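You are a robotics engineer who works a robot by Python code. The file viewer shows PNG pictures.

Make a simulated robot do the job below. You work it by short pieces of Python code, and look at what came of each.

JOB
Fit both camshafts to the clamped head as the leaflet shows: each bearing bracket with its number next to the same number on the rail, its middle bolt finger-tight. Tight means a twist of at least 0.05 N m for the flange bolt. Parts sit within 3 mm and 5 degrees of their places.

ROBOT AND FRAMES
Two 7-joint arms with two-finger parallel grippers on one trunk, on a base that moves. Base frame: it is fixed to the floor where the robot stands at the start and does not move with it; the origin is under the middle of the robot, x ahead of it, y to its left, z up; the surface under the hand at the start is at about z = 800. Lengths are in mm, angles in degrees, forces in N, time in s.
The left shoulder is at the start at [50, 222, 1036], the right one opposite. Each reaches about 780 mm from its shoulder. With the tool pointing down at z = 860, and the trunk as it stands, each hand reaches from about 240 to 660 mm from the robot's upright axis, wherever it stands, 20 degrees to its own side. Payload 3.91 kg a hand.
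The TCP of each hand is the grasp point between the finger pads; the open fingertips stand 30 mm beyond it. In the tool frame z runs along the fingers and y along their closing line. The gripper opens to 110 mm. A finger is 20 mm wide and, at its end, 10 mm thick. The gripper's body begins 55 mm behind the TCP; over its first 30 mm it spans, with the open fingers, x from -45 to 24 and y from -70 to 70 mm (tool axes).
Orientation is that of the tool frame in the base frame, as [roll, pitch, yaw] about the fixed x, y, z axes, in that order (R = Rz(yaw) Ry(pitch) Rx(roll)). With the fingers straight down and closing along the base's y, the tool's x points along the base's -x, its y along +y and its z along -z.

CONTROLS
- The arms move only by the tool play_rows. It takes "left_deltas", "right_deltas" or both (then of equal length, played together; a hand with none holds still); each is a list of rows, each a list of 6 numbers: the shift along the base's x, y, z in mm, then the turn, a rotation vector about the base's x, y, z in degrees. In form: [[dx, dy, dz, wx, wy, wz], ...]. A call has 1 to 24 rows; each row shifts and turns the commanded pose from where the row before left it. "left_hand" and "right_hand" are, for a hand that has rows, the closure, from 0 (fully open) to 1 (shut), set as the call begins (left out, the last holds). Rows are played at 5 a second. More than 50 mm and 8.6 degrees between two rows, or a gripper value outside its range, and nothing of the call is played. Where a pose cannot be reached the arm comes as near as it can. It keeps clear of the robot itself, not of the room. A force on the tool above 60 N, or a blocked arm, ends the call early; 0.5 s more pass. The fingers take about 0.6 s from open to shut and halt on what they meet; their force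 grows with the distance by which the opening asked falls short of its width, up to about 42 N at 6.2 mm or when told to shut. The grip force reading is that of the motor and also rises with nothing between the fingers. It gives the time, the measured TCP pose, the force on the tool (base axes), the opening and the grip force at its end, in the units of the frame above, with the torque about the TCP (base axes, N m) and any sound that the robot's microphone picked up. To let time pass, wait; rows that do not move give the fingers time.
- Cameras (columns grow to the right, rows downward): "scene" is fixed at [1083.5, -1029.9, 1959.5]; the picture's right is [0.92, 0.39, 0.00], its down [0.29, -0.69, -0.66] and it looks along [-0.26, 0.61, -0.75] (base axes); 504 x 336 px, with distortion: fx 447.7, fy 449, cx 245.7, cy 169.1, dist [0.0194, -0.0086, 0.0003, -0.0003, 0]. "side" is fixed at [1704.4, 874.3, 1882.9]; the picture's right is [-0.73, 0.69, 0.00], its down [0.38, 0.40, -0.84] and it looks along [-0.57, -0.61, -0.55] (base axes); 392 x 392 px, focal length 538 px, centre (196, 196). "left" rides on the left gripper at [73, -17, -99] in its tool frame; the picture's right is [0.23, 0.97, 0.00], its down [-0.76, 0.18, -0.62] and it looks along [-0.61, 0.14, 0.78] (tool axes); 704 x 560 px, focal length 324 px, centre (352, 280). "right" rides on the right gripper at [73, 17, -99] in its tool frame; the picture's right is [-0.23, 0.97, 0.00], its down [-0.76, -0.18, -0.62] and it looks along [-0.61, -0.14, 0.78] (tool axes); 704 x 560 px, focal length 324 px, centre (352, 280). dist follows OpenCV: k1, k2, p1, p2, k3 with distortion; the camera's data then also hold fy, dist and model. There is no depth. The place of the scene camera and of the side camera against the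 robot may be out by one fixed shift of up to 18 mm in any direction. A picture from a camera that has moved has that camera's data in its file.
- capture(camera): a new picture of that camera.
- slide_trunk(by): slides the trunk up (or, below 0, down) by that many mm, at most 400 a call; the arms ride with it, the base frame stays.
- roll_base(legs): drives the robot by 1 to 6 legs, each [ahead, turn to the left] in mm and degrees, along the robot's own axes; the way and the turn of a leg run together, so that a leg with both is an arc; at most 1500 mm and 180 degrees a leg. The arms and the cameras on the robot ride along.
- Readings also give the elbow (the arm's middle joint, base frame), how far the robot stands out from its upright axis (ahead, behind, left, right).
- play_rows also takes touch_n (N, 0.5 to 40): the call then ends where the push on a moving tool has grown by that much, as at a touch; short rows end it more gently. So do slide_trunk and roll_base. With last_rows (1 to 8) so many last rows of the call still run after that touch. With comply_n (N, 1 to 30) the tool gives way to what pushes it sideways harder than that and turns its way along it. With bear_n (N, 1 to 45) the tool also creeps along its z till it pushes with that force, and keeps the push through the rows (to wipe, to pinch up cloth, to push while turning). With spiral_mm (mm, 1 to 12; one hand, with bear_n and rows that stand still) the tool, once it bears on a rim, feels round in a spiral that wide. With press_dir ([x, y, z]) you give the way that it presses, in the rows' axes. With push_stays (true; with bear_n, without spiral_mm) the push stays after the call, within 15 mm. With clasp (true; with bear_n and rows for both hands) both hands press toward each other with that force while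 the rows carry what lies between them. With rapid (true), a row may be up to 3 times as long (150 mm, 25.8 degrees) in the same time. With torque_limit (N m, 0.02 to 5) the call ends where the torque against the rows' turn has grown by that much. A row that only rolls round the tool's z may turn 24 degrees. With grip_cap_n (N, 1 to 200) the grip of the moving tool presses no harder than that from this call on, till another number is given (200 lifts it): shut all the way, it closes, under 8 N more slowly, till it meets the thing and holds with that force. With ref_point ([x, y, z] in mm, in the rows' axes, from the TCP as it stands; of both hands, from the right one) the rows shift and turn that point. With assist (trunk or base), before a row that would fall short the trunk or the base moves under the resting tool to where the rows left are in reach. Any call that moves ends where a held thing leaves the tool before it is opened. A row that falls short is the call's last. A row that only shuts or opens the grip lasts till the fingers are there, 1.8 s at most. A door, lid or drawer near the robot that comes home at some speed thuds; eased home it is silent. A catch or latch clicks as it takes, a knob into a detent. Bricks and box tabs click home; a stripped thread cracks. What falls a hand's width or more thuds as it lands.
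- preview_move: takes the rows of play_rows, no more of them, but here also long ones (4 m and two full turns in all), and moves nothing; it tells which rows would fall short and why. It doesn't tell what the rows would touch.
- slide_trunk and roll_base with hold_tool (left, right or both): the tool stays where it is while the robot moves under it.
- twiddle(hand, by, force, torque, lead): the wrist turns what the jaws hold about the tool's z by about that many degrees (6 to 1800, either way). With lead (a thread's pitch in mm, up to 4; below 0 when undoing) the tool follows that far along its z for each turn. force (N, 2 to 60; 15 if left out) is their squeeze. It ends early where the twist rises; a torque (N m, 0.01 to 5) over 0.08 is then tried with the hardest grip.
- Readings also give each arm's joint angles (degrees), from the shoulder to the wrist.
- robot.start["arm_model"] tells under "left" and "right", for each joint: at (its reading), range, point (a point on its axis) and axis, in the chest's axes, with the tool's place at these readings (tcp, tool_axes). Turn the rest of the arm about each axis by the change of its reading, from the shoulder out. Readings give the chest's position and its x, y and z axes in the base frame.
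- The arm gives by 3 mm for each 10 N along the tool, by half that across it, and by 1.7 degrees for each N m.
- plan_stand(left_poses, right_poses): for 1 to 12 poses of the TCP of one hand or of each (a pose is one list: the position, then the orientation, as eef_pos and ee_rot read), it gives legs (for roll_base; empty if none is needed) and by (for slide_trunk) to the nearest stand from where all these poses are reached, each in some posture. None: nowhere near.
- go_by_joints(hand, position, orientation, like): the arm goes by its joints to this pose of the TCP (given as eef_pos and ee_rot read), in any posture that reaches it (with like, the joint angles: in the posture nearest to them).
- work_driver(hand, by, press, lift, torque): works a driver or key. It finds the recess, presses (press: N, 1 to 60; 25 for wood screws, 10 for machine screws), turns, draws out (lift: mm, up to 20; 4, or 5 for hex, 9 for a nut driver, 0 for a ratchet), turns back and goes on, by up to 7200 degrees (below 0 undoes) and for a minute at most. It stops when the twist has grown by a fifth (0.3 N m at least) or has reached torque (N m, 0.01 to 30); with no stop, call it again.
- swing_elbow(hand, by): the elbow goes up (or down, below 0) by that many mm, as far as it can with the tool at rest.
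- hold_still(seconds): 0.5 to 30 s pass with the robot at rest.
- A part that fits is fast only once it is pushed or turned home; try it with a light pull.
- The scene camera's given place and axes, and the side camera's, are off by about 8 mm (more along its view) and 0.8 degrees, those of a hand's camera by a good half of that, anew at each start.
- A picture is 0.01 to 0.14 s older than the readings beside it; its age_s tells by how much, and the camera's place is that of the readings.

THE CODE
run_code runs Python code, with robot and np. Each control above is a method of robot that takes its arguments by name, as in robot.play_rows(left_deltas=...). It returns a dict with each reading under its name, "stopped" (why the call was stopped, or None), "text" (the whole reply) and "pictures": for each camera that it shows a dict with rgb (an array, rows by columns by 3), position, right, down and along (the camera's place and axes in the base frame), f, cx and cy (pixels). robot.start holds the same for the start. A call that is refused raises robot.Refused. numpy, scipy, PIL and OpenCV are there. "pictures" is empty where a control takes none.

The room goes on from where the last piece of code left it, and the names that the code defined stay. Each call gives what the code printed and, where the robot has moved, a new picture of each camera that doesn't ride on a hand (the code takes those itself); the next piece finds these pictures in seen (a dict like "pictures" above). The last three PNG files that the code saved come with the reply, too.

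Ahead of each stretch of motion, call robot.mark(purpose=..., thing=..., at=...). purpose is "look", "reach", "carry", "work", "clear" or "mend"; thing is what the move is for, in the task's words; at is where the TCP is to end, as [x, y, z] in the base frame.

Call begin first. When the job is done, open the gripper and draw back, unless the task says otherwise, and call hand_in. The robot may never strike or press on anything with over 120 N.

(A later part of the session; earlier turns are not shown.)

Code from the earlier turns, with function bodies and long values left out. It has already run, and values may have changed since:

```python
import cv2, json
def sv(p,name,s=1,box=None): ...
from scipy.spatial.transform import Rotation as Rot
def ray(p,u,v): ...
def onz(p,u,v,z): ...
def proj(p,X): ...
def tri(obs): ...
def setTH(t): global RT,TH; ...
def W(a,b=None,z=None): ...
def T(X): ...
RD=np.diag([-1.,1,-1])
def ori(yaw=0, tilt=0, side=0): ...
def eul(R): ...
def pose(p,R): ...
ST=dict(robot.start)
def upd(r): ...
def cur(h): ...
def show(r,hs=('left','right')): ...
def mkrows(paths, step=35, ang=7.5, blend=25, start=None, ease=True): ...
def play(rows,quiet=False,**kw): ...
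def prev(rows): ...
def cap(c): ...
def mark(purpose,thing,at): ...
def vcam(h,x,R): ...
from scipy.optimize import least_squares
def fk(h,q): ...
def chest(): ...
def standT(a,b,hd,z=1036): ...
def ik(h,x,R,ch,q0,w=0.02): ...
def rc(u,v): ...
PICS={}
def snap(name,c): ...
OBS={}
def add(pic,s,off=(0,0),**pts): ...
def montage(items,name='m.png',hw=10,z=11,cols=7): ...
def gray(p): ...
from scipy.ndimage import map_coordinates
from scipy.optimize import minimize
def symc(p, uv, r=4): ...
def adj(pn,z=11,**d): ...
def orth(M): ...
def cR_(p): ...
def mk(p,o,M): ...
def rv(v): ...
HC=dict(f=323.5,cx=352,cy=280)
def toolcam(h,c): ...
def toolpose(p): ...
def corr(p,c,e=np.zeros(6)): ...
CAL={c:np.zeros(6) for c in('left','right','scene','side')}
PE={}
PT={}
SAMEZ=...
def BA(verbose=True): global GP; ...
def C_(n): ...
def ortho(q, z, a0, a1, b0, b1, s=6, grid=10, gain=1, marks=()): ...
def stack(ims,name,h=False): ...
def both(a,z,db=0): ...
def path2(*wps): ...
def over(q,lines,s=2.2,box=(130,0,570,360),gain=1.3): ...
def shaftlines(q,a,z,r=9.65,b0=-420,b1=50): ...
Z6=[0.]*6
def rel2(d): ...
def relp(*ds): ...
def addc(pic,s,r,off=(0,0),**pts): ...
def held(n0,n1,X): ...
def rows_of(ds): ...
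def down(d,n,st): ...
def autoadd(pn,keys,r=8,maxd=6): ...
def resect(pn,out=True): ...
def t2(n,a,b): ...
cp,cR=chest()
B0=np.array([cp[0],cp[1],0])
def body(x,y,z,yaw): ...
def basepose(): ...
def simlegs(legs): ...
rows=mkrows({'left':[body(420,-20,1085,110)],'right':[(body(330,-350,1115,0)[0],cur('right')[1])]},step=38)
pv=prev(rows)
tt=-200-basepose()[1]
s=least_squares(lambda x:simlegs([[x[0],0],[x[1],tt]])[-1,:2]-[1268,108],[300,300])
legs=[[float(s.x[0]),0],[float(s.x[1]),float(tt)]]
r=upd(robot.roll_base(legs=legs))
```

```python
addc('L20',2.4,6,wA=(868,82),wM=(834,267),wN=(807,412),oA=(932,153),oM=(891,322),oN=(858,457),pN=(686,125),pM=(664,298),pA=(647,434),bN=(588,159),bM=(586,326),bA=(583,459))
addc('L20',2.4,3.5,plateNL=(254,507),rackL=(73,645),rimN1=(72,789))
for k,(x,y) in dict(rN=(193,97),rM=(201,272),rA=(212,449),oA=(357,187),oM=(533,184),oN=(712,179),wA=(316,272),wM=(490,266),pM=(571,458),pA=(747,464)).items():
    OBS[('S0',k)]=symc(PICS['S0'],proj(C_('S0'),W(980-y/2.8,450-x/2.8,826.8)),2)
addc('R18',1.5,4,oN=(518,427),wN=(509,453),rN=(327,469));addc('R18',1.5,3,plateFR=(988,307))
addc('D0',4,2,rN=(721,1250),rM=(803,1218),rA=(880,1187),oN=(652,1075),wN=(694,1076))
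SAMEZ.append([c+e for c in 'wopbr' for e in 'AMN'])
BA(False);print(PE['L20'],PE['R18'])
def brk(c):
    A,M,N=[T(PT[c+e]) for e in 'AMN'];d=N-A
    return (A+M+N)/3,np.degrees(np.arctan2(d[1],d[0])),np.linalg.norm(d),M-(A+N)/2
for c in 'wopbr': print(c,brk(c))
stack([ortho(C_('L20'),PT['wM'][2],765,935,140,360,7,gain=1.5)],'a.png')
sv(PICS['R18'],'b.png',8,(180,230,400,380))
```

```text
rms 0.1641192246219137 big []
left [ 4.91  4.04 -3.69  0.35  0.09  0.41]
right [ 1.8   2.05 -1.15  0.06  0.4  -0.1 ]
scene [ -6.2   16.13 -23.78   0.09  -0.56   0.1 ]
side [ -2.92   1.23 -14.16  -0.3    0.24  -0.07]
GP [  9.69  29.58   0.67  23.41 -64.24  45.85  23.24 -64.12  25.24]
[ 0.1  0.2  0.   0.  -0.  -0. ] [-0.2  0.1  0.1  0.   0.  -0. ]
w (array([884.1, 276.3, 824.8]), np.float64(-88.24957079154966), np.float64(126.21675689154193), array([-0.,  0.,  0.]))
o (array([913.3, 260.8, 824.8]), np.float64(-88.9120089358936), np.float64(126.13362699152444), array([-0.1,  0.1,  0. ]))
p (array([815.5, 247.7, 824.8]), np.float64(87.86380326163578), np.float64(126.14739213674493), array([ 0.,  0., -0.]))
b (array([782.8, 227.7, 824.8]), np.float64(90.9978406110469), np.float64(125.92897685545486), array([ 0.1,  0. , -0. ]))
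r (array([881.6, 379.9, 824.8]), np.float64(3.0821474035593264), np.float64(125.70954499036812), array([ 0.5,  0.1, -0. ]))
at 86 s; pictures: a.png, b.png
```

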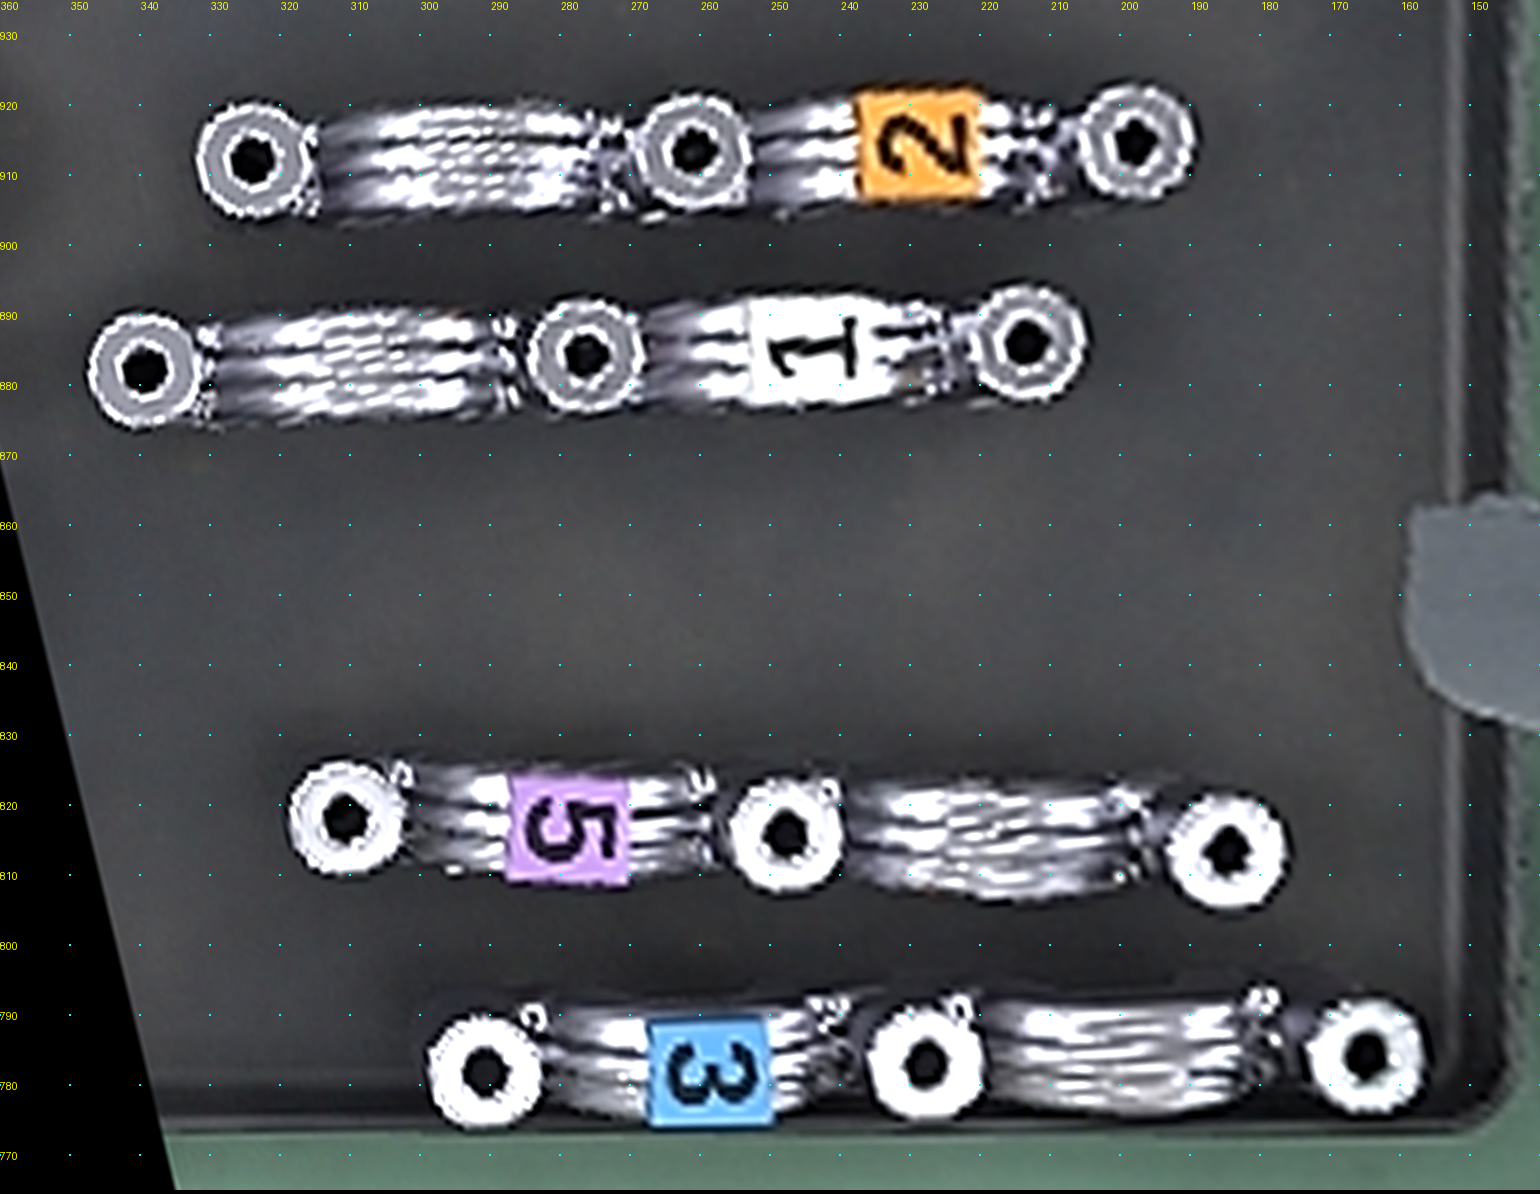

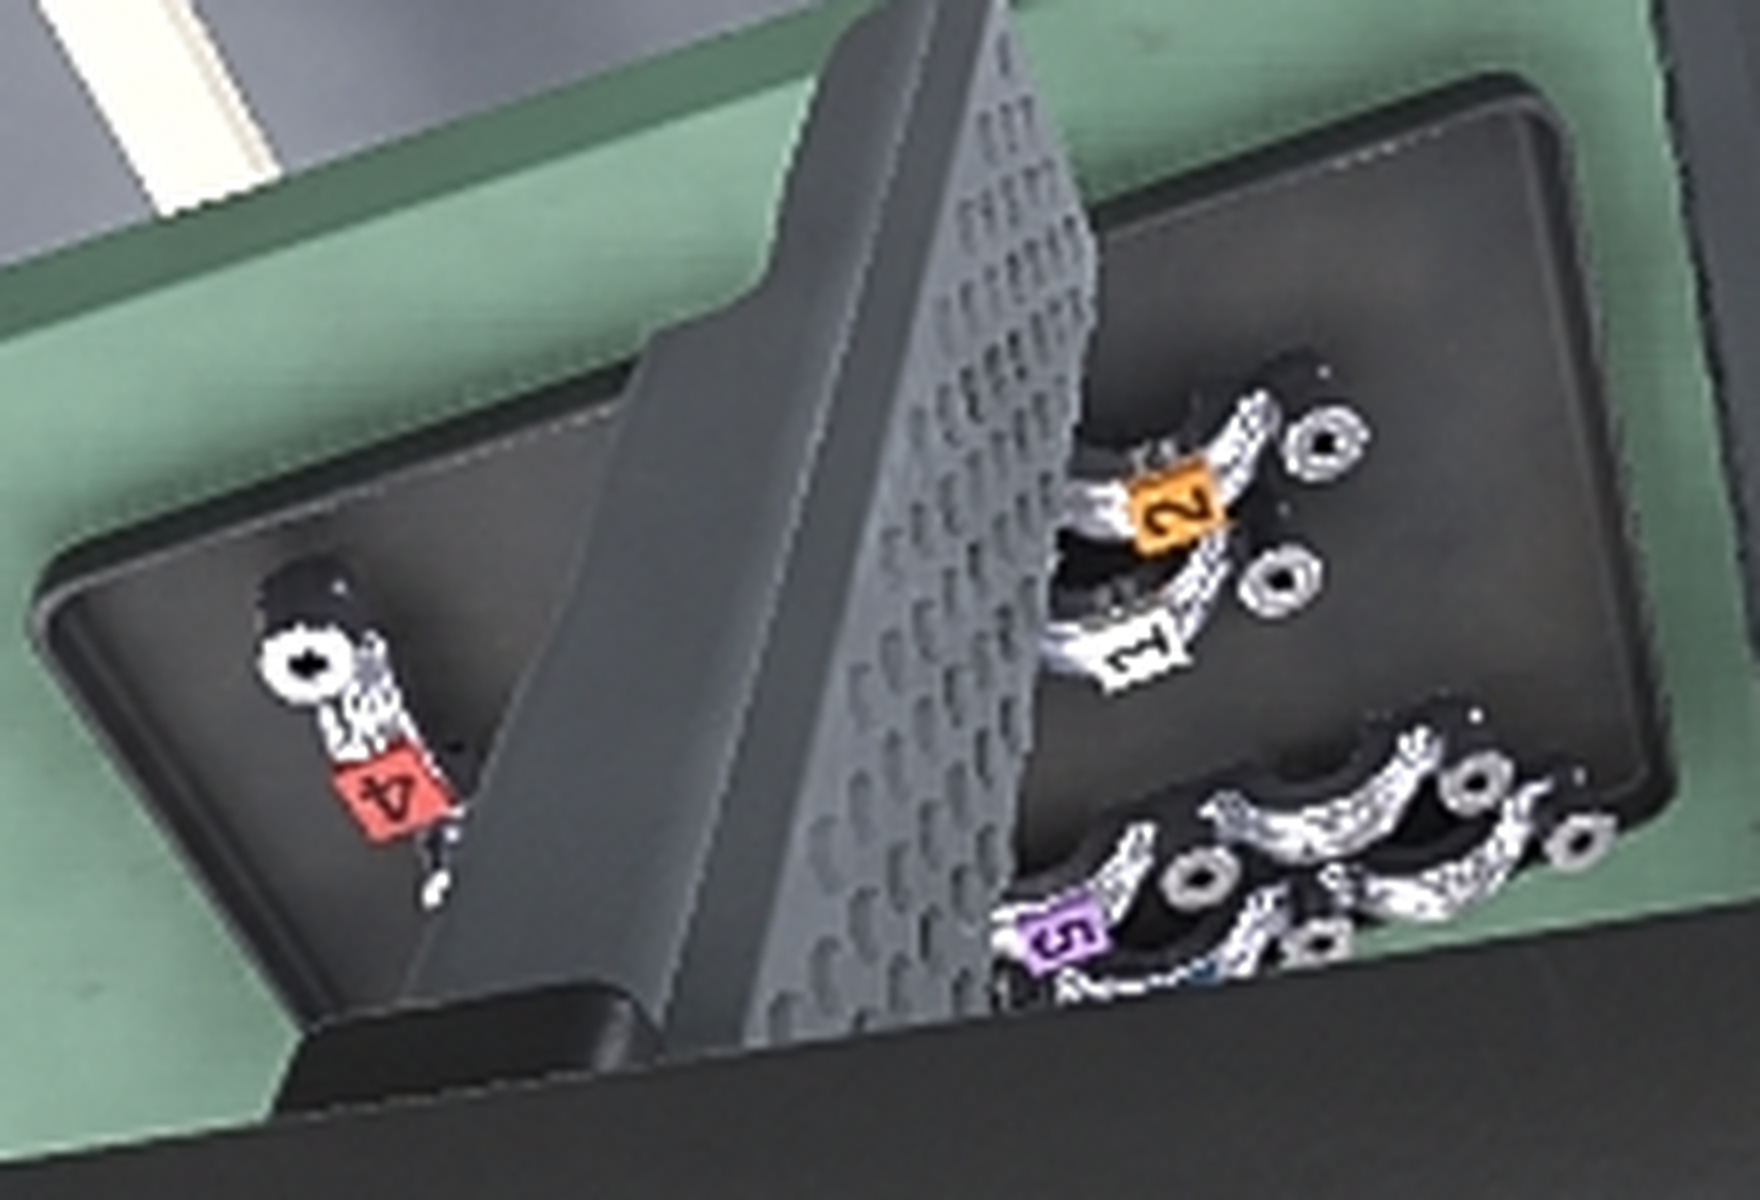

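```python
def go(*wps,h='left',step=35,ang=7.5,blend=40,check=True,**kw):
    rows=mkrows({h:[(W(*w[:3]),ori(w[3])) if not isinstance(w[0],np.ndarray) else w for w in wps]},step=step,ang=ang,blend=blend)
    if check:
        pv=prev(rows)
        if 'every row' not in pv['text']: raise RuntimeError('short')
    return play(rows,**kw)
c,yw,_,_=brk('w')
# reach test of the later work, no motion
prev(mkrows({'left':[(W(*w[:3]),ori(w[3])) for w in [(884,276,843,270),(860,230,1050,240),(714,30,1050,180),(714,30,1000,180),(800,150,1060,230),(783,228,846,270),(800,200,1060,290),(714,-396,1040,360),(714,-396,1000,360),(800,-100,1060,270),(882,380,1000,183),(882,380,843,183),(850,150,1060,270),(714,-292,1040,360)]]}))
mark('reach','bearing bracket 1',W(c[0],c[1],844))
r=go((c[0]-.7,c[1],875,yw),left_hand=0.812)
snap('L21','left')
for k in ['wA','oA','oM','pN','bN','pM','bM']: autoadd('L21',[k],12)
resect('L21')
sv(np.clip(PICS['L21']['rgb']*1.5,0,255),'a.png',2.4,(0,0,704,400))
stack([ortho(C_('L10'),973,660,770,10,90,7,grid=5,gain=1.1),ortho(C_('R9'),973,660,770,-440,-360,7,grid=5,gain=1.)],'b.png',True)
```

```text
preview: every row is in reach
preview: every row is in reach
t 87.7 stopped: None
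left T [883.5 278.2 876.2] rotT [ -0.2  -0.2 -88.2] F [-0.2  0.4 -0.5] M [ 0.03  0.02 -0.02] open 20.7 gf 0.0 
   q [97.7, 6.0, -109.0, 86.2, -81.0, 72.7, 8.4] elbT [ 874.    3. 1151.]
  | left joints allow a turn about the tool's z of: [180.0, -180.0]
  | stops so far: 1
L21 pose fix [ 0.1  0.2 -0.8] {'wA': 0.3, 'oA': 0.3, 'oM': 0.6, 'pN': 0.3, 'bN': 0.1, 'pM': 0.3, 'bM': 0.3}
at 88 s; pictures: scene, side, a.png, b.png
```

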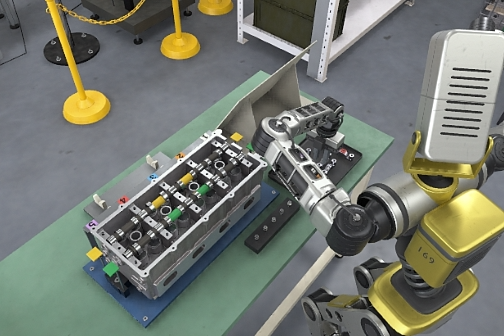

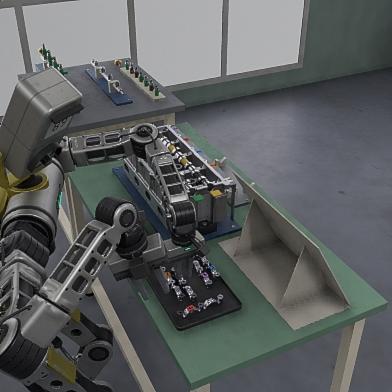

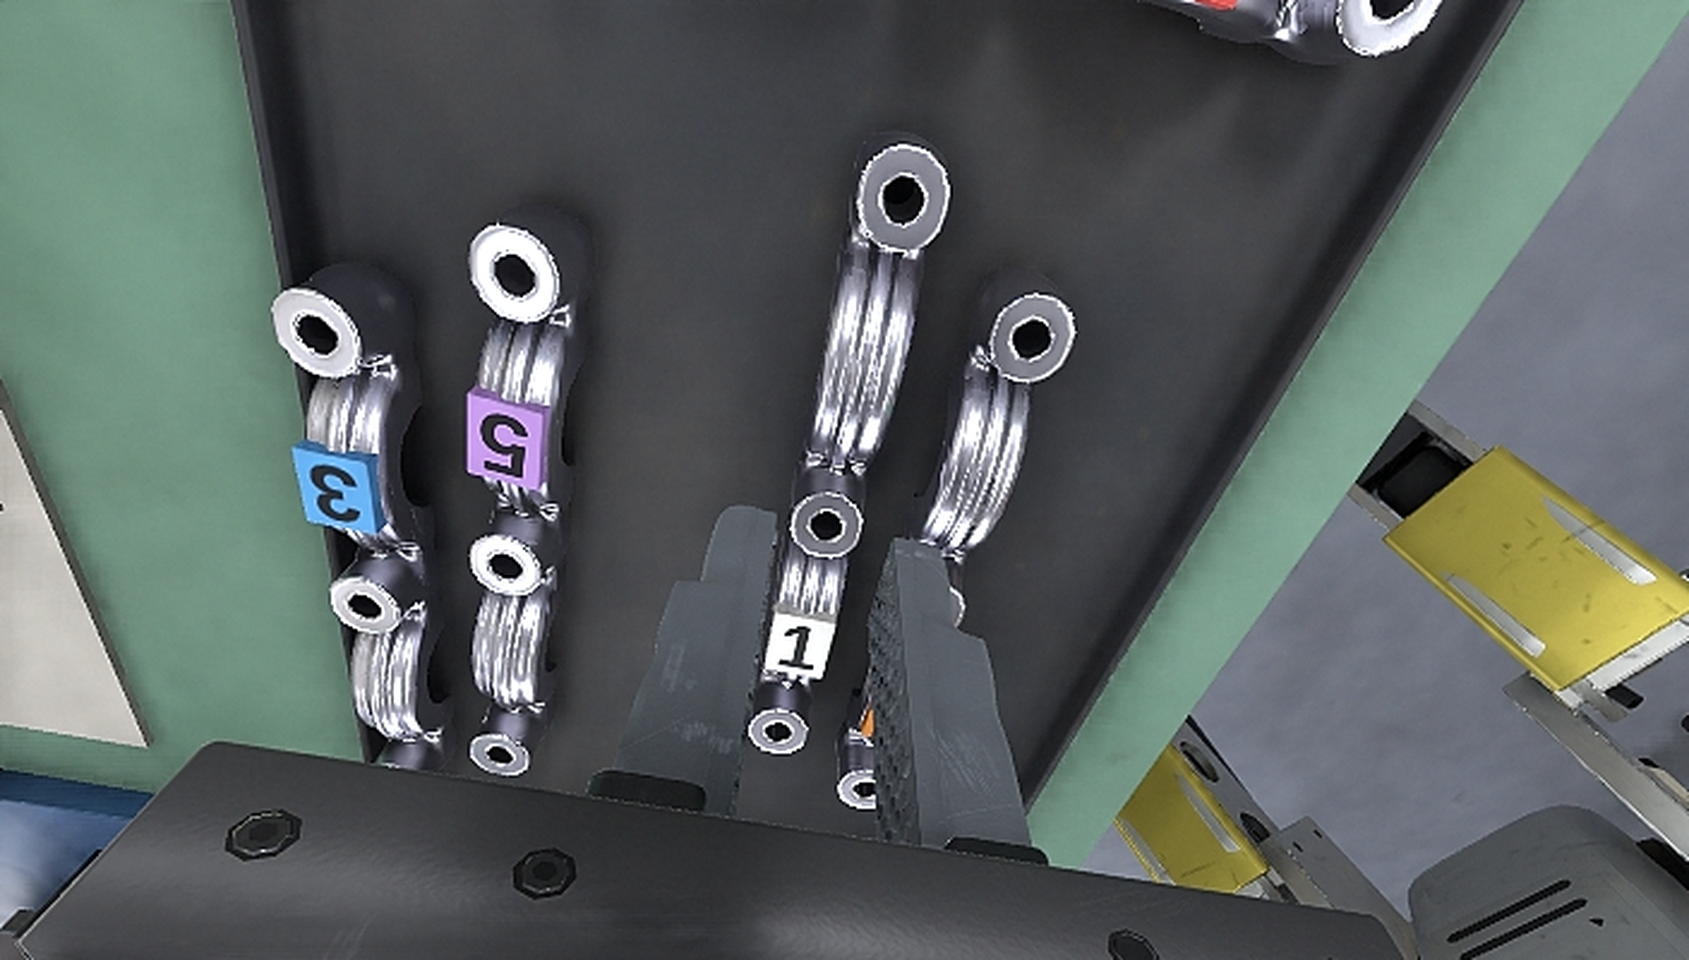

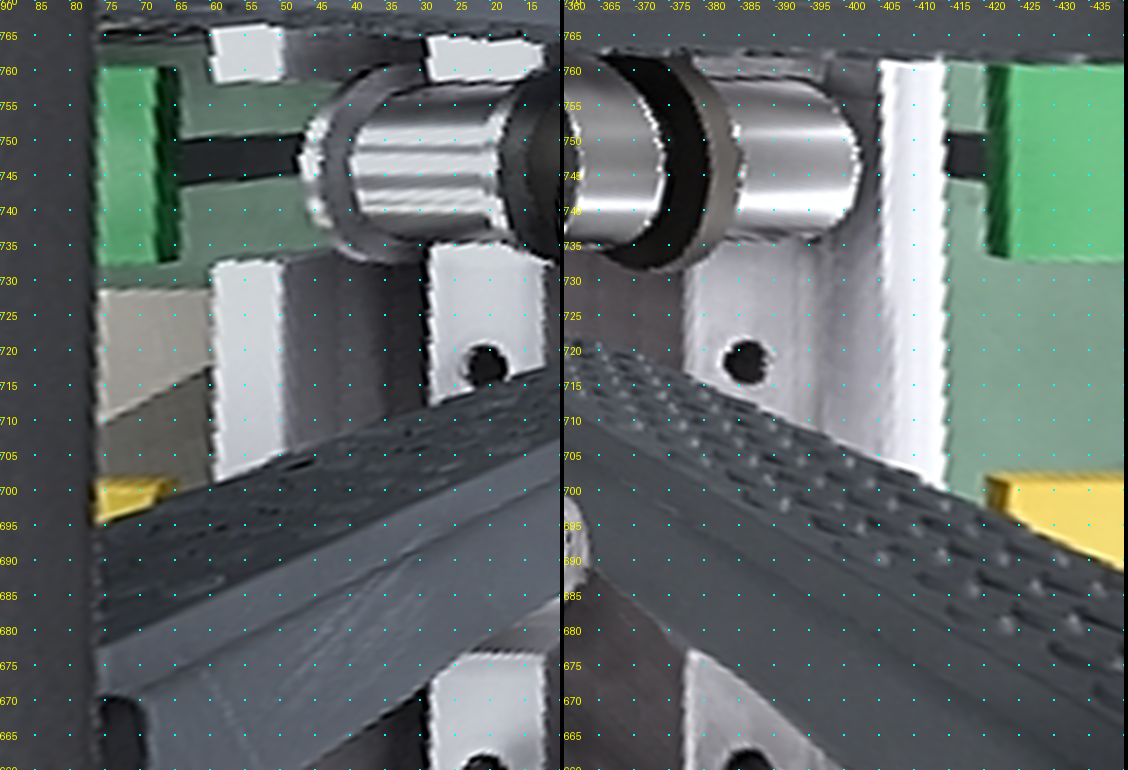

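```python
del OBS[('L21','oM')]
autoadd('L21',['wM'],14);autoadd('L21',['wN','pA'],10)
BA(False)
for c_ in 'wopbr': print(c_,brk(c_))
print({k:T(PT[k]) for k in ['m1','m2','m3','m4','m5']})
def drot(q,R): return T(Rot.from_matrix(R@q['Rc'].T).as_rotvec(degrees=True))
def approach(q,target,R,last=(5,4,3),**kw):
    # from the pose seen in picture q: line up in the first rows, then straight down
    d=np.array(target,float)-T(q['tcpc']);w=drot(q,R);rest=d[2]+sum(last);print('delta',d,w)
    rr=[[d[0]*.7,d[1]*.7,rest*.5,*(w*.7)],[d[0]*.3,d[1]*.3,rest*.5,*(w*.3)]]+[[0,0,-x] for x in last]
    return play({'left':rows_of(rr)},**kw)
c,yw,_,_=brk('w')
r=approach(C_('L21'),[c[0]-0.8,c[1],c[2]+21],ori(yw),touch_n=4)
snap('L22','left');autoadd('L22',['wA','oA','pN','bN','pM','bM'],14);resect('L22')
q=C_('L22');v=q['Rc'].T@(PT['wM']-q['tcpc']);print('boss in tool',v)
if not r['stopped'] and abs(v[1])<1.8:
    r=play({'left':[Z6]*2},left_hand=1)
snap('L23','left')
stack([over(C_(n),[],s=2,gain=1.5) for n in('L22','L23')],'a.png',True)
```

```text
rms 0.16352265907757785 big []
left [ 4.88  4.04 -3.68  0.34  0.09  0.42]
right [ 1.8   2.04 -1.14  0.06  0.4  -0.1 ]
scene [ -6.93  15.93 -23.88   0.11  -0.59   0.1 ]
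side [ -3.54   0.66 -13.82  -0.29   0.22  -0.08]
GP [  9.69  29.57   0.66  23.4  -64.23  45.85  23.23 -64.11  25.24]
w (array([884.1, 276.3, 825.2]), np.float64(-88.21169082933658), np.float64(126.18248555295618), array([ 0., -0.,  0.]))
o (array([913.3, 260.9, 825.2]), np.float64(-88.88358599249655), np.float64(126.1251235919177), array([-0.,  0.,  0.]))
p (array([815.6, 247.6, 825.2]), np.float64(87.82520156584053), np.float64(126.097624446216), array([ 0. , -0.1,  0. ]))
b (array([782.9, 227.6, 825.2]), np.float64(91.01654121729119), np.float64(125.85176014930651), array([ 0. , -0.2,  0. ]))
r (array([881.6, 379.9, 825.2]), np.float64(3.069519344342985), np.float64(125.66956525457161), array([ 0.5,  0.1, -0. ]))
{'m1': array([713.9,  29.9, 961.1]), 'm2': array([714.3, -77. , 961.2]), 'm3': array([ 714.1, -185. ,  961.1]), 'm4': array([ 714.4, -291.8,  961.2]), 'm5': array([ 714.5, -395.7,  961.1])}
delta [ -0.8  -1.9 -30. ] [ 0.2 -0.2 -0. ]
t 89.3 stopped: stopped in row 4 (left hand): the force on the tool changed by as much as was asked; the commanded pose now lies on the row's line, as far along as the tool got
left T [881.3 276.5 856.5] rotT [  0.2   0.3 -88.2] F [-0.3 -0.2  0.3] M [-0.03  0.02 -0.03] open 20.7 gf 0.1 
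   q [95.4, 6.3, -110.1, 85.4, -82.5, 70.8, 7.7] elbT [ 873.    0. 1137.]
  | left joints allow a turn about the tool's z of: [180.0, -180.0]
  | stops so far: 1
  | stopped in row 4 (left hand): the force on the tool changed by as much as was asked; the commanded pose now lies on the row's line, as far along as the tool got
L22 pose fix [-0.1 -0.  -0.2] {'wA': 0.1, 'oA': 0.2, 'pN': 0.1, 'bN': 0.1, 'pM': 0.1, 'bM': 0.1}
boss in tool [ 0.3  2.8 30.8]
at 89 s; pictures: scene, side, a.png
```

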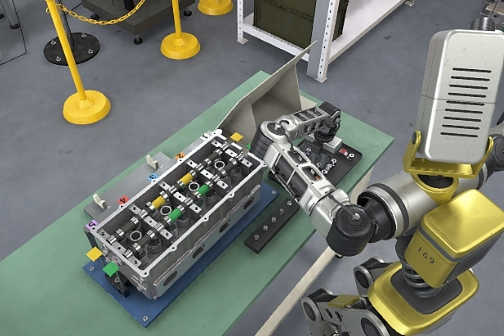

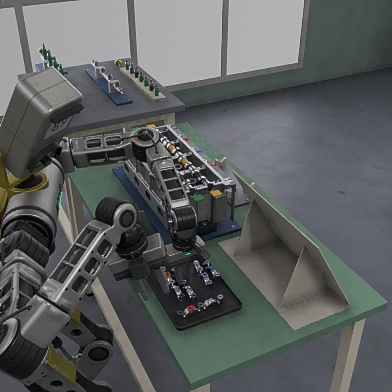

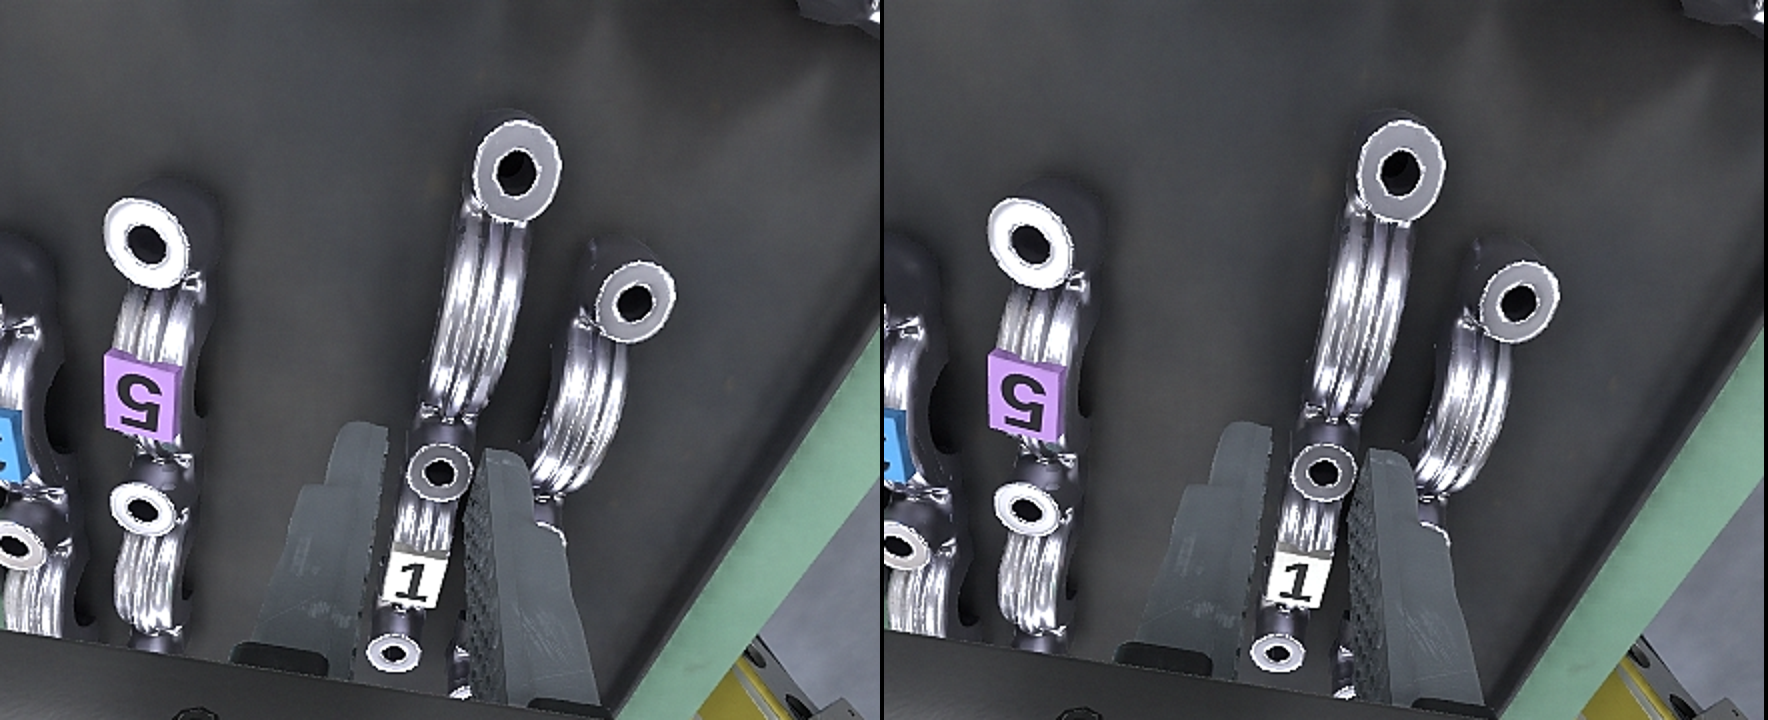

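```python
r=play({'left':rows_of([[2.1,0,0.3],[0,0,-2],[0,0,-4],[0,0,-4]])},touch_n=5)
snap('L22b','left');autoadd('L22b',['wA','oA','pN','bN','pM','bM'],14);resect('L22b')
q=C_('L22b');v=q['Rc'].T@(PT['wM']-q['tcpc']);print('boss in tool',v)
if not r['stopped'] and abs(v[1])<2.3:
    r=play({'left':[Z6]*2},left_hand=1)
snap('L23','left')
stack([over(C_(n),[],s=2,gain=1.5) for n in('L22b','L23')],'a.png',True)
```

```text
t 90.7 stopped: None
left T [885.1 274.5 845.4] rotT [  0.2   0.3 -88.2] F [ 0.2  0.3 -0.1] M [0.   0.02 0.03] open 20.7 gf 0.1 
   q [94.4, 6.0, -110.9, 85.7, -83.6, 69.8, 8.5] elbT [ 871.    1. 1133.]
  | left joints allow a turn about the tool's z of: [180.0, -180.0]
  | stops so far: 1
L22b pose fix [-0.3  0.7  0.3] {'wA': 1.1, 'oA': 4.6, 'pN': 0.2, 'bN': 0.2, 'pM': 0.4, 'bM': 0.4}
boss in tool [ 0.8 -0.5 19.8]
t 91.5 stopped: None
left T [885.1 274.3 845.2] rotT [  0.2   0.3 -88.2] F [-0.5  0.7 -0.1] M [0.01 0.01 0.  ] open 15.3 gf 41.9 
   q [94.4, 6.1, -110.9, 85.7, -83.6, 69.7, 8.5] elbT [ 871.    1. 1133.]
  | left joints allow a turn about the tool's z of: [180.0, -180.0]
  | stops so far: 1
at 91 s; pictures: scene, side, a.png
```

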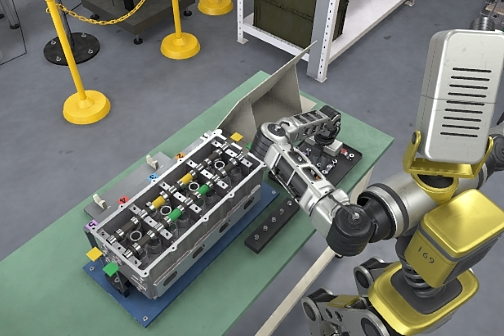

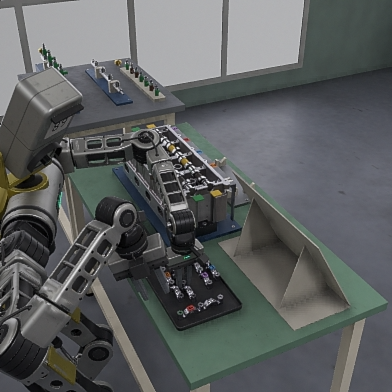

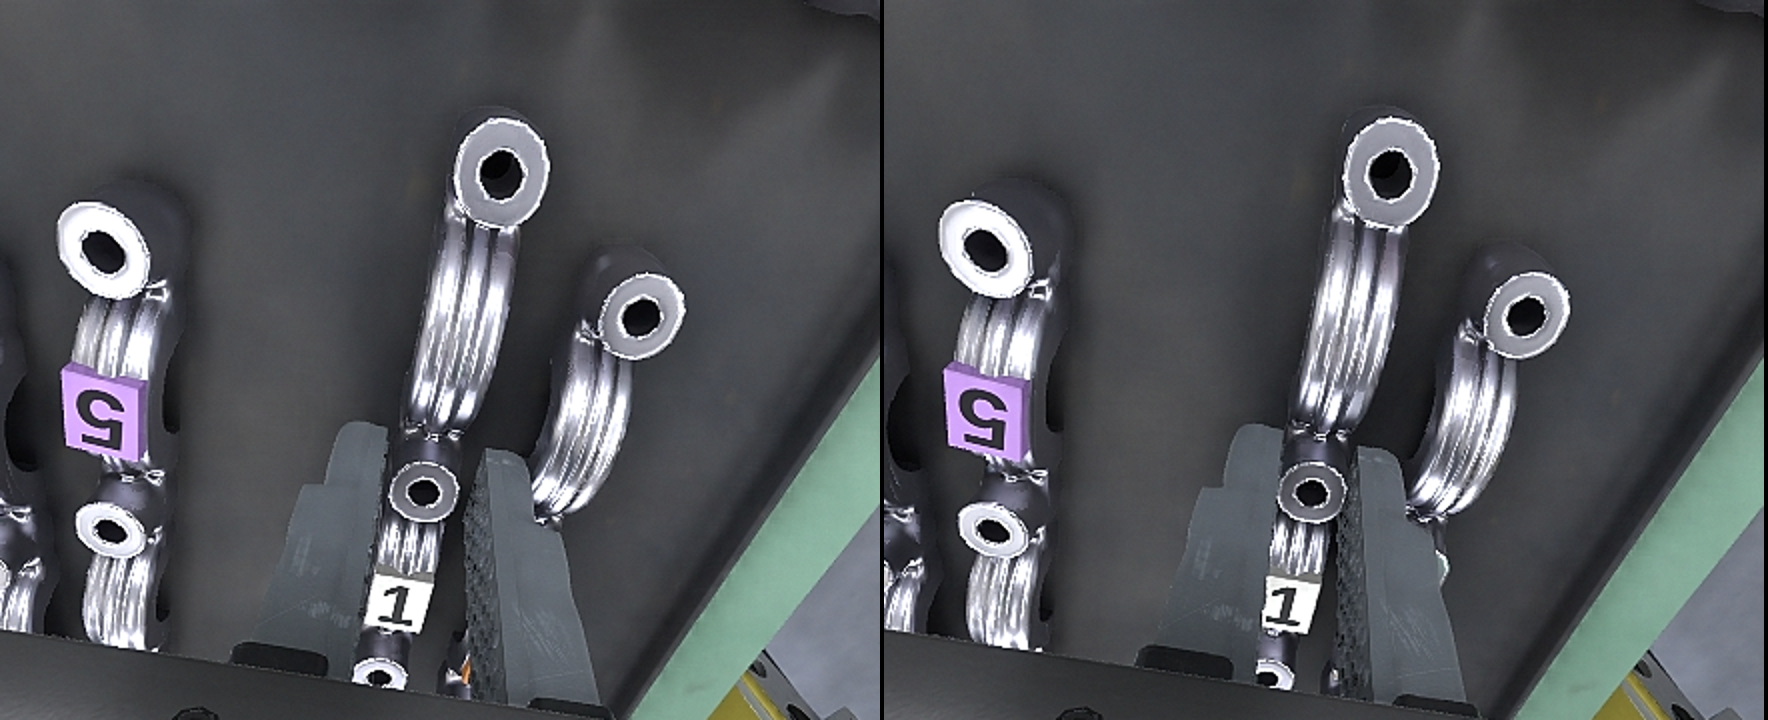

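```python
for k in('wA','oA'): OBS.pop(('L22b',k),None)
MB={i:T(PT['m%d'%i]) for i in range(1,6)}
p=T(cur('left')[0])
mark('carry','bearing bracket 1',W(714.1,30,1001))
r=go((p[0],p[1],885,-88.2),(865,220,1035,240),(745,60,1045,185),(714.1,30,1026,180),step=32)
snap('L24','left');sv(np.clip(PICS['L24']['rgb']*1.2,0,255),'a.png',2.4,(0,0,704,400))
```

```text
preview: every row is in reach
t 95.4 stopped: None
left T [ 712.7   29.5 1025.4] rotT [   0.1   -0.4 -179.8] F [-0.6 -0.1 -1.3] M [ 0.   -0.01 -0.03] open 15.3 gf 42.1 
   q [104.9, 44.9, -94.0, 82.0, -80.8, 97.9, -123.5] elbT [ 886. -195. 1169.]
  | left joints allow a turn about the tool's z of: [40.0, -300.0]
  | stops so far: 1
at 95 s; pictures: scene, side, a.png
```

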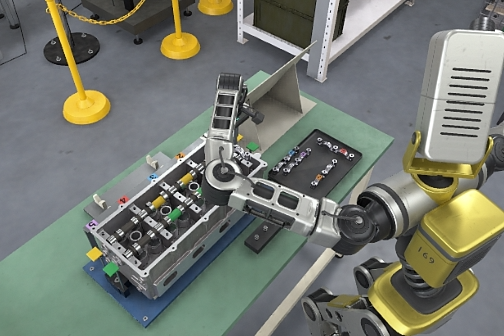

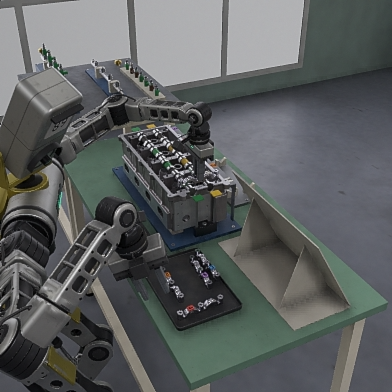

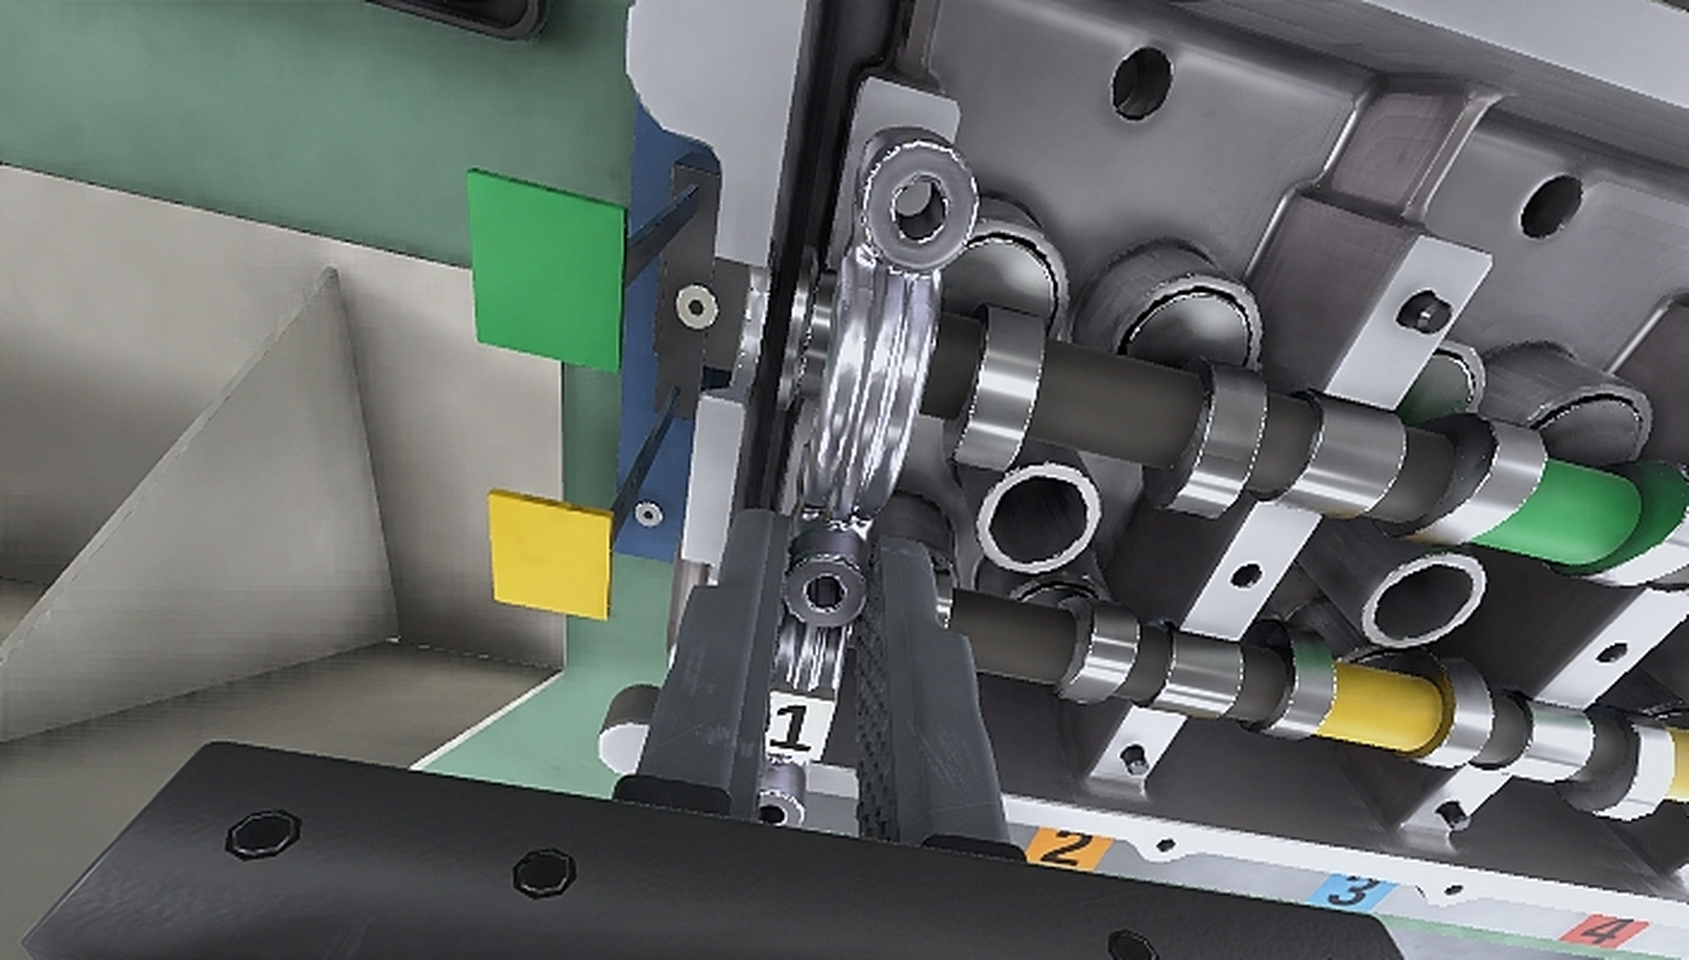

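```python
def circ(pn,X,R,q=None,n=None):
    # centre of a flat round feature near X (radius R mm, normal n), by symmetry in the rectified picture; returns pixel and score
    q=q or C_(pn);g=cv2.GaussianBlur(gray(PICS[pn]),(0,0),0.7);E=RT if n is None else n
    rr,aa=np.meshgrid(np.arange(.25*R,R+.01,R/16),np.arange(0,360,10));o=np.stack([rr*np.cos(np.radians(aa)),rr*np.sin(np.radians(aa)),0*rr],-1)
    def f(c):
        uv=proj(q,X+(o+[c[0],c[1],0])@E.T);a=map_coordinates(g,[uv[...,1]-.5,uv[...,0]-.5],order=1,mode='nearest')
        return np.abs(a-np.median(a,0)).mean()/(np.abs(a-np.median(a)).mean()+2)+2/(np.abs(a-np.median(a)).mean()+2)
    G=[(x,y) for x in np.arange(-3,3.1,.5) for y in np.arange(-3,3.1,.5)];c0=np.array(min(G,key=f))
    s=minimize(f,c0,method='Nelder-Mead',options=dict(initial_simplex=[c0,c0+[.3,0],c0+[0,.3]],xatol=.01,fatol=1e-5))
    return proj(q,X+E@[s.x[0],s.x[1],0]),s.fun
def handmask(op,held):
    tc=mk(HC,*toolcam('left',CAL['left']));m=np.zeros((560,704),np.uint8)
    cv2.fillPoly(m,[np.array([(0,395),(85,305),(580,378),(630,470),(680,560),(0,560)],np.int32)],1)
    boxes=[[(x,s*y,z) for x in(-11,11) for y,z in((op/2,31),(op/2+11,31),(op/2,-60),(op/2+22,-60))] for s in(-1,1)]
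    if held: boxes.append([(x,y,z) for x in(-held,held) for y in(-9,9) for z in(17,42)])
    for b in boxes: cv2.fillConvexPoly(m,cv2.convexHull(proj(tc,np.array(b)).astype(np.int32)),1)
    return m
RAD=lambda k: 15 if k[0]=='t' else 7.5 if k.startswith(('plate','rack')) else 6.5 if k[0]=='m' or k.startswith('rim') else 9.3
def marks(pn,keys,held=0,thr=0.55):
    q=C_(pn);m=handmask(ST['left_opening'],held);sc={}
    for k in keys:
        R=RAD(k);X=PT[k]
        if (X-q['position'])@q['along']<30: continue
        uv=proj(q,X+np.array([[R*np.cos(t),R*np.sin(t),0] for t in np.arange(0,6.28,.5)]))
        if uv.min()<1 or uv[:,0].max()>702 or uv[:,1].max()>500 or m[uv[:,1].astype(int),uv[:,0].astype(int)].any(): continue
        c,s=circ(pn,X,R,q);sc[k]=round(float(s),2)
        if s<thr: OBS[(pn,k)]=c
    print('scores',sc);resect(pn)
HEAD=['m%d'%i for i in range(1,6)]+['t%d'%i for i in range(1,5)]+['rim%s%d'%(s,i) for s in'NF' for i in range(1,6)]
def inhand(pn,z0):
    tc=mk(HC,*toolcam('left',CAL['left']));ob=[]
    for x in(63,0):
        c,s=circ(pn,np.array([x,0,z0]),7.6,tc,np.eye(3));o,d=ray(tc,*c);ob.append(o+d*(z0-o[2])/d[2]);print(' boss',x,c,round(s,2),ob[-1].round(2).tolist())
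    return ob
def where(pn,ih):
    q=C_(pn);E,M=[T(q['tcpc']+q['Rc']@x) for x in ih];d=E-M
    if d[0]<0:d=-d
    yaw=np.degrees(np.arctan2(d[1],d[0]));pit=np.degrees(np.arctan2(d[2],d[0]))
    print('middle',M.round(2).tolist(),'end',E.round(2).tolist(),'yaw %.2f rise %.2f'%(yaw,pit),'tool z',T(q['Rc'][:,2]*57.3));return M,E,yaw,pit
marks('L24',HEAD+['plateNL'],72)
inhand('L23',19.8);ih=inhand('L24',19.8);where('L24',ih)
BA(False);print({k:T(PT[k]).round(1).tolist() for k in HEAD[:9]})
ih=inhand('L24',19.8);where('L24',ih)
stack([ortho(C_('L24'),961.1,690,800,-100,60,9,grid=5,gain=1.2,marks=[(777.3,-77,3.3),(777.1,30,3.3)])],'a.png')
```

```text
scores {'m2': 0.15, 'm3': 0.17, 't1': 0.28, 't2': 0.29, 'rimN2': 0.17, 'rimN3': 0.18, 'plateNL': 0.25}
L24 pose fix [ 0.1 -0.7 -0.4] {'m2': 0.5, 'm3': 0.2, 't1': 0.2, 't2': 0.3, 'rimN2': 0.1, 'rimN3': 0.1, 'plateNL': 0.4}
 boss 63 [383.3  87.7] 0.27 [63.97, -0.01, 19.8]
 boss 0 [344.  246.8] 0.43 [1.01, 0.03, 19.8]
 boss 63 [383.6  87.6] 0.75 [64.02, 0.09, 19.8]
 boss 0 [344.1 246.8] 0.55 [1.0, 0.06, 19.8]
middle [713.76, 28.84, 1004.94] end [776.78, 28.97, 1004.67] yaw 0.12 rise -0.25 tool z [ -0.2  -0.2 -57.3]
rms 0.16252583470437798 big []
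left [ 4.87  4.05 -3.68  0.33  0.1   0.42]
right [ 1.79  2.04 -1.15  0.06  0.4  -0.1 ]
scene [ -6.51  15.89 -23.94   0.1   -0.57   0.1 ]
side [ -3.25   0.74 -13.63  -0.29   0.21  -0.08]
GP [  9.69  29.56   0.65  23.41 -64.25  45.83  23.24 -64.12  25.23]
{'m1': [713.9, 30.0, 961.1], 'm2': [714.2, -77.0, 961.1], 'm3': [714.3, -184.9, 961.1], 'm4': [714.5, -291.8, 961.1], 'm5': [714.5, -395.8, 961.1], 't1': [714.0, -23.3, 954.9], 't2': [714.2, -130.9, 954.9], 't3': [713.7, -238.3, 954.9], 't4': [714.2, -343.6, 954.9]}
 boss 63 [383.6  87.6] 0.75 [64.02, 0.12, 19.8]
 boss 0 [344.1 246.8] 0.55 [0.99, 0.08, 19.8]
middle [713.9, 28.95, 1005.03] end [776.92, 29.09, 1004.75] yaw 0.12 rise -0.26 tool z [ -0.3  -0.2 -57.3]
at 95 s; pictures: a.png
```

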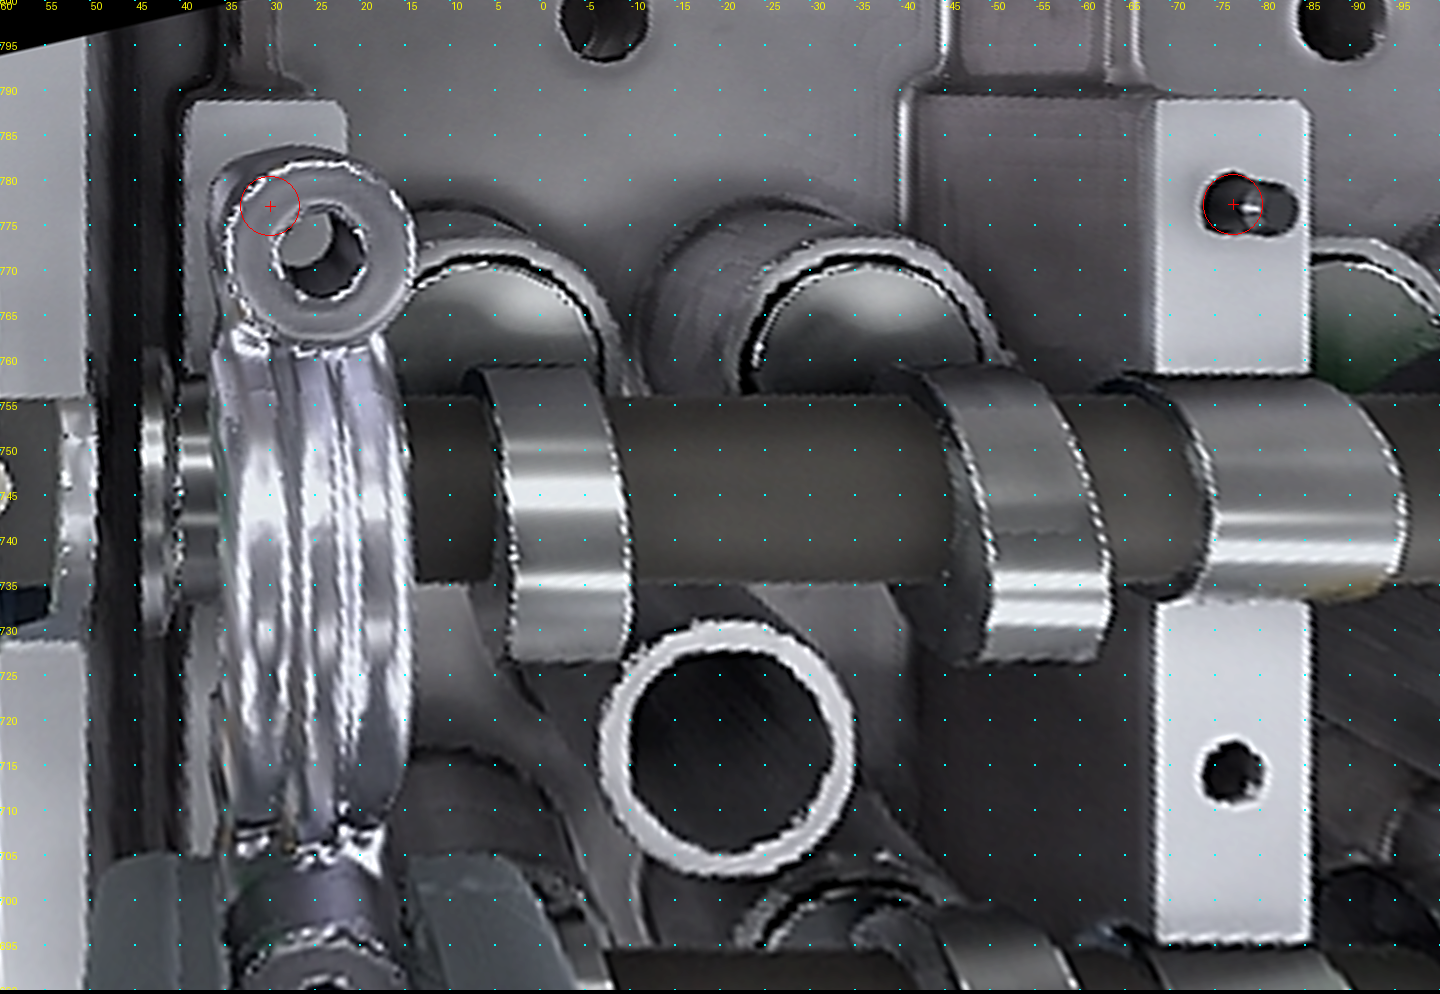

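```python
MB={i:T(PT['m%d'%i]) for i in range(1,6)};MB[1][0]=714.1
NP=[24]
def look(keys=None,held=72):
    NP[0]+=1;n='L%d'%NP[0];snap(n,'left');marks(n,keys or HEAD+['plateNL','plateNR'],held);return n
r=play({'left':rows_of([[0.2,1.0,-5],[0,0,-6],[0,0,-3.5]])},touch_n=3)
n=look();M,E,yaw,pit=where(n,ih)
sv(np.clip(PICS[n]['rgb']*1.2,0,255),'a.png',2,(100,0,704,380))
```

```text
t 96.5 stopped: None
left T [ 713.4   31.  1010.2] rotT [   0.1   -0.3 -179.8] F [ 0.2 -0.2 -0.6] M [-0.01  0.01  0.02] open 15.3 gf 41.4 
   q [103.9, 45.2, -95.2, 83.0, -81.2, 95.9, -123.0] elbT [ 887. -194. 1169.]
  | left joints allow a turn about the tool's z of: [50.0, -300.0]
  | stops so far: 1
scores {'m2': 0.16, 't1': 0.29, 't2': 0.3, 'rimN3': 0.25, 'plateNL': 0.25}
L25 pose fix [-0.6 -0.  -0.1] {'m2': 0.2, 't1': 0.2, 't2': 0.1, 'rimN3': 0.2, 'plateNL': 0.2}
middle [714.43, 30.41, 991.03] end [777.45, 30.56, 990.72] yaw 0.14 rise -0.28 tool z [ -0.3  -0.2 -57.3]
at 97 s; pictures: scene, side, a.png
```

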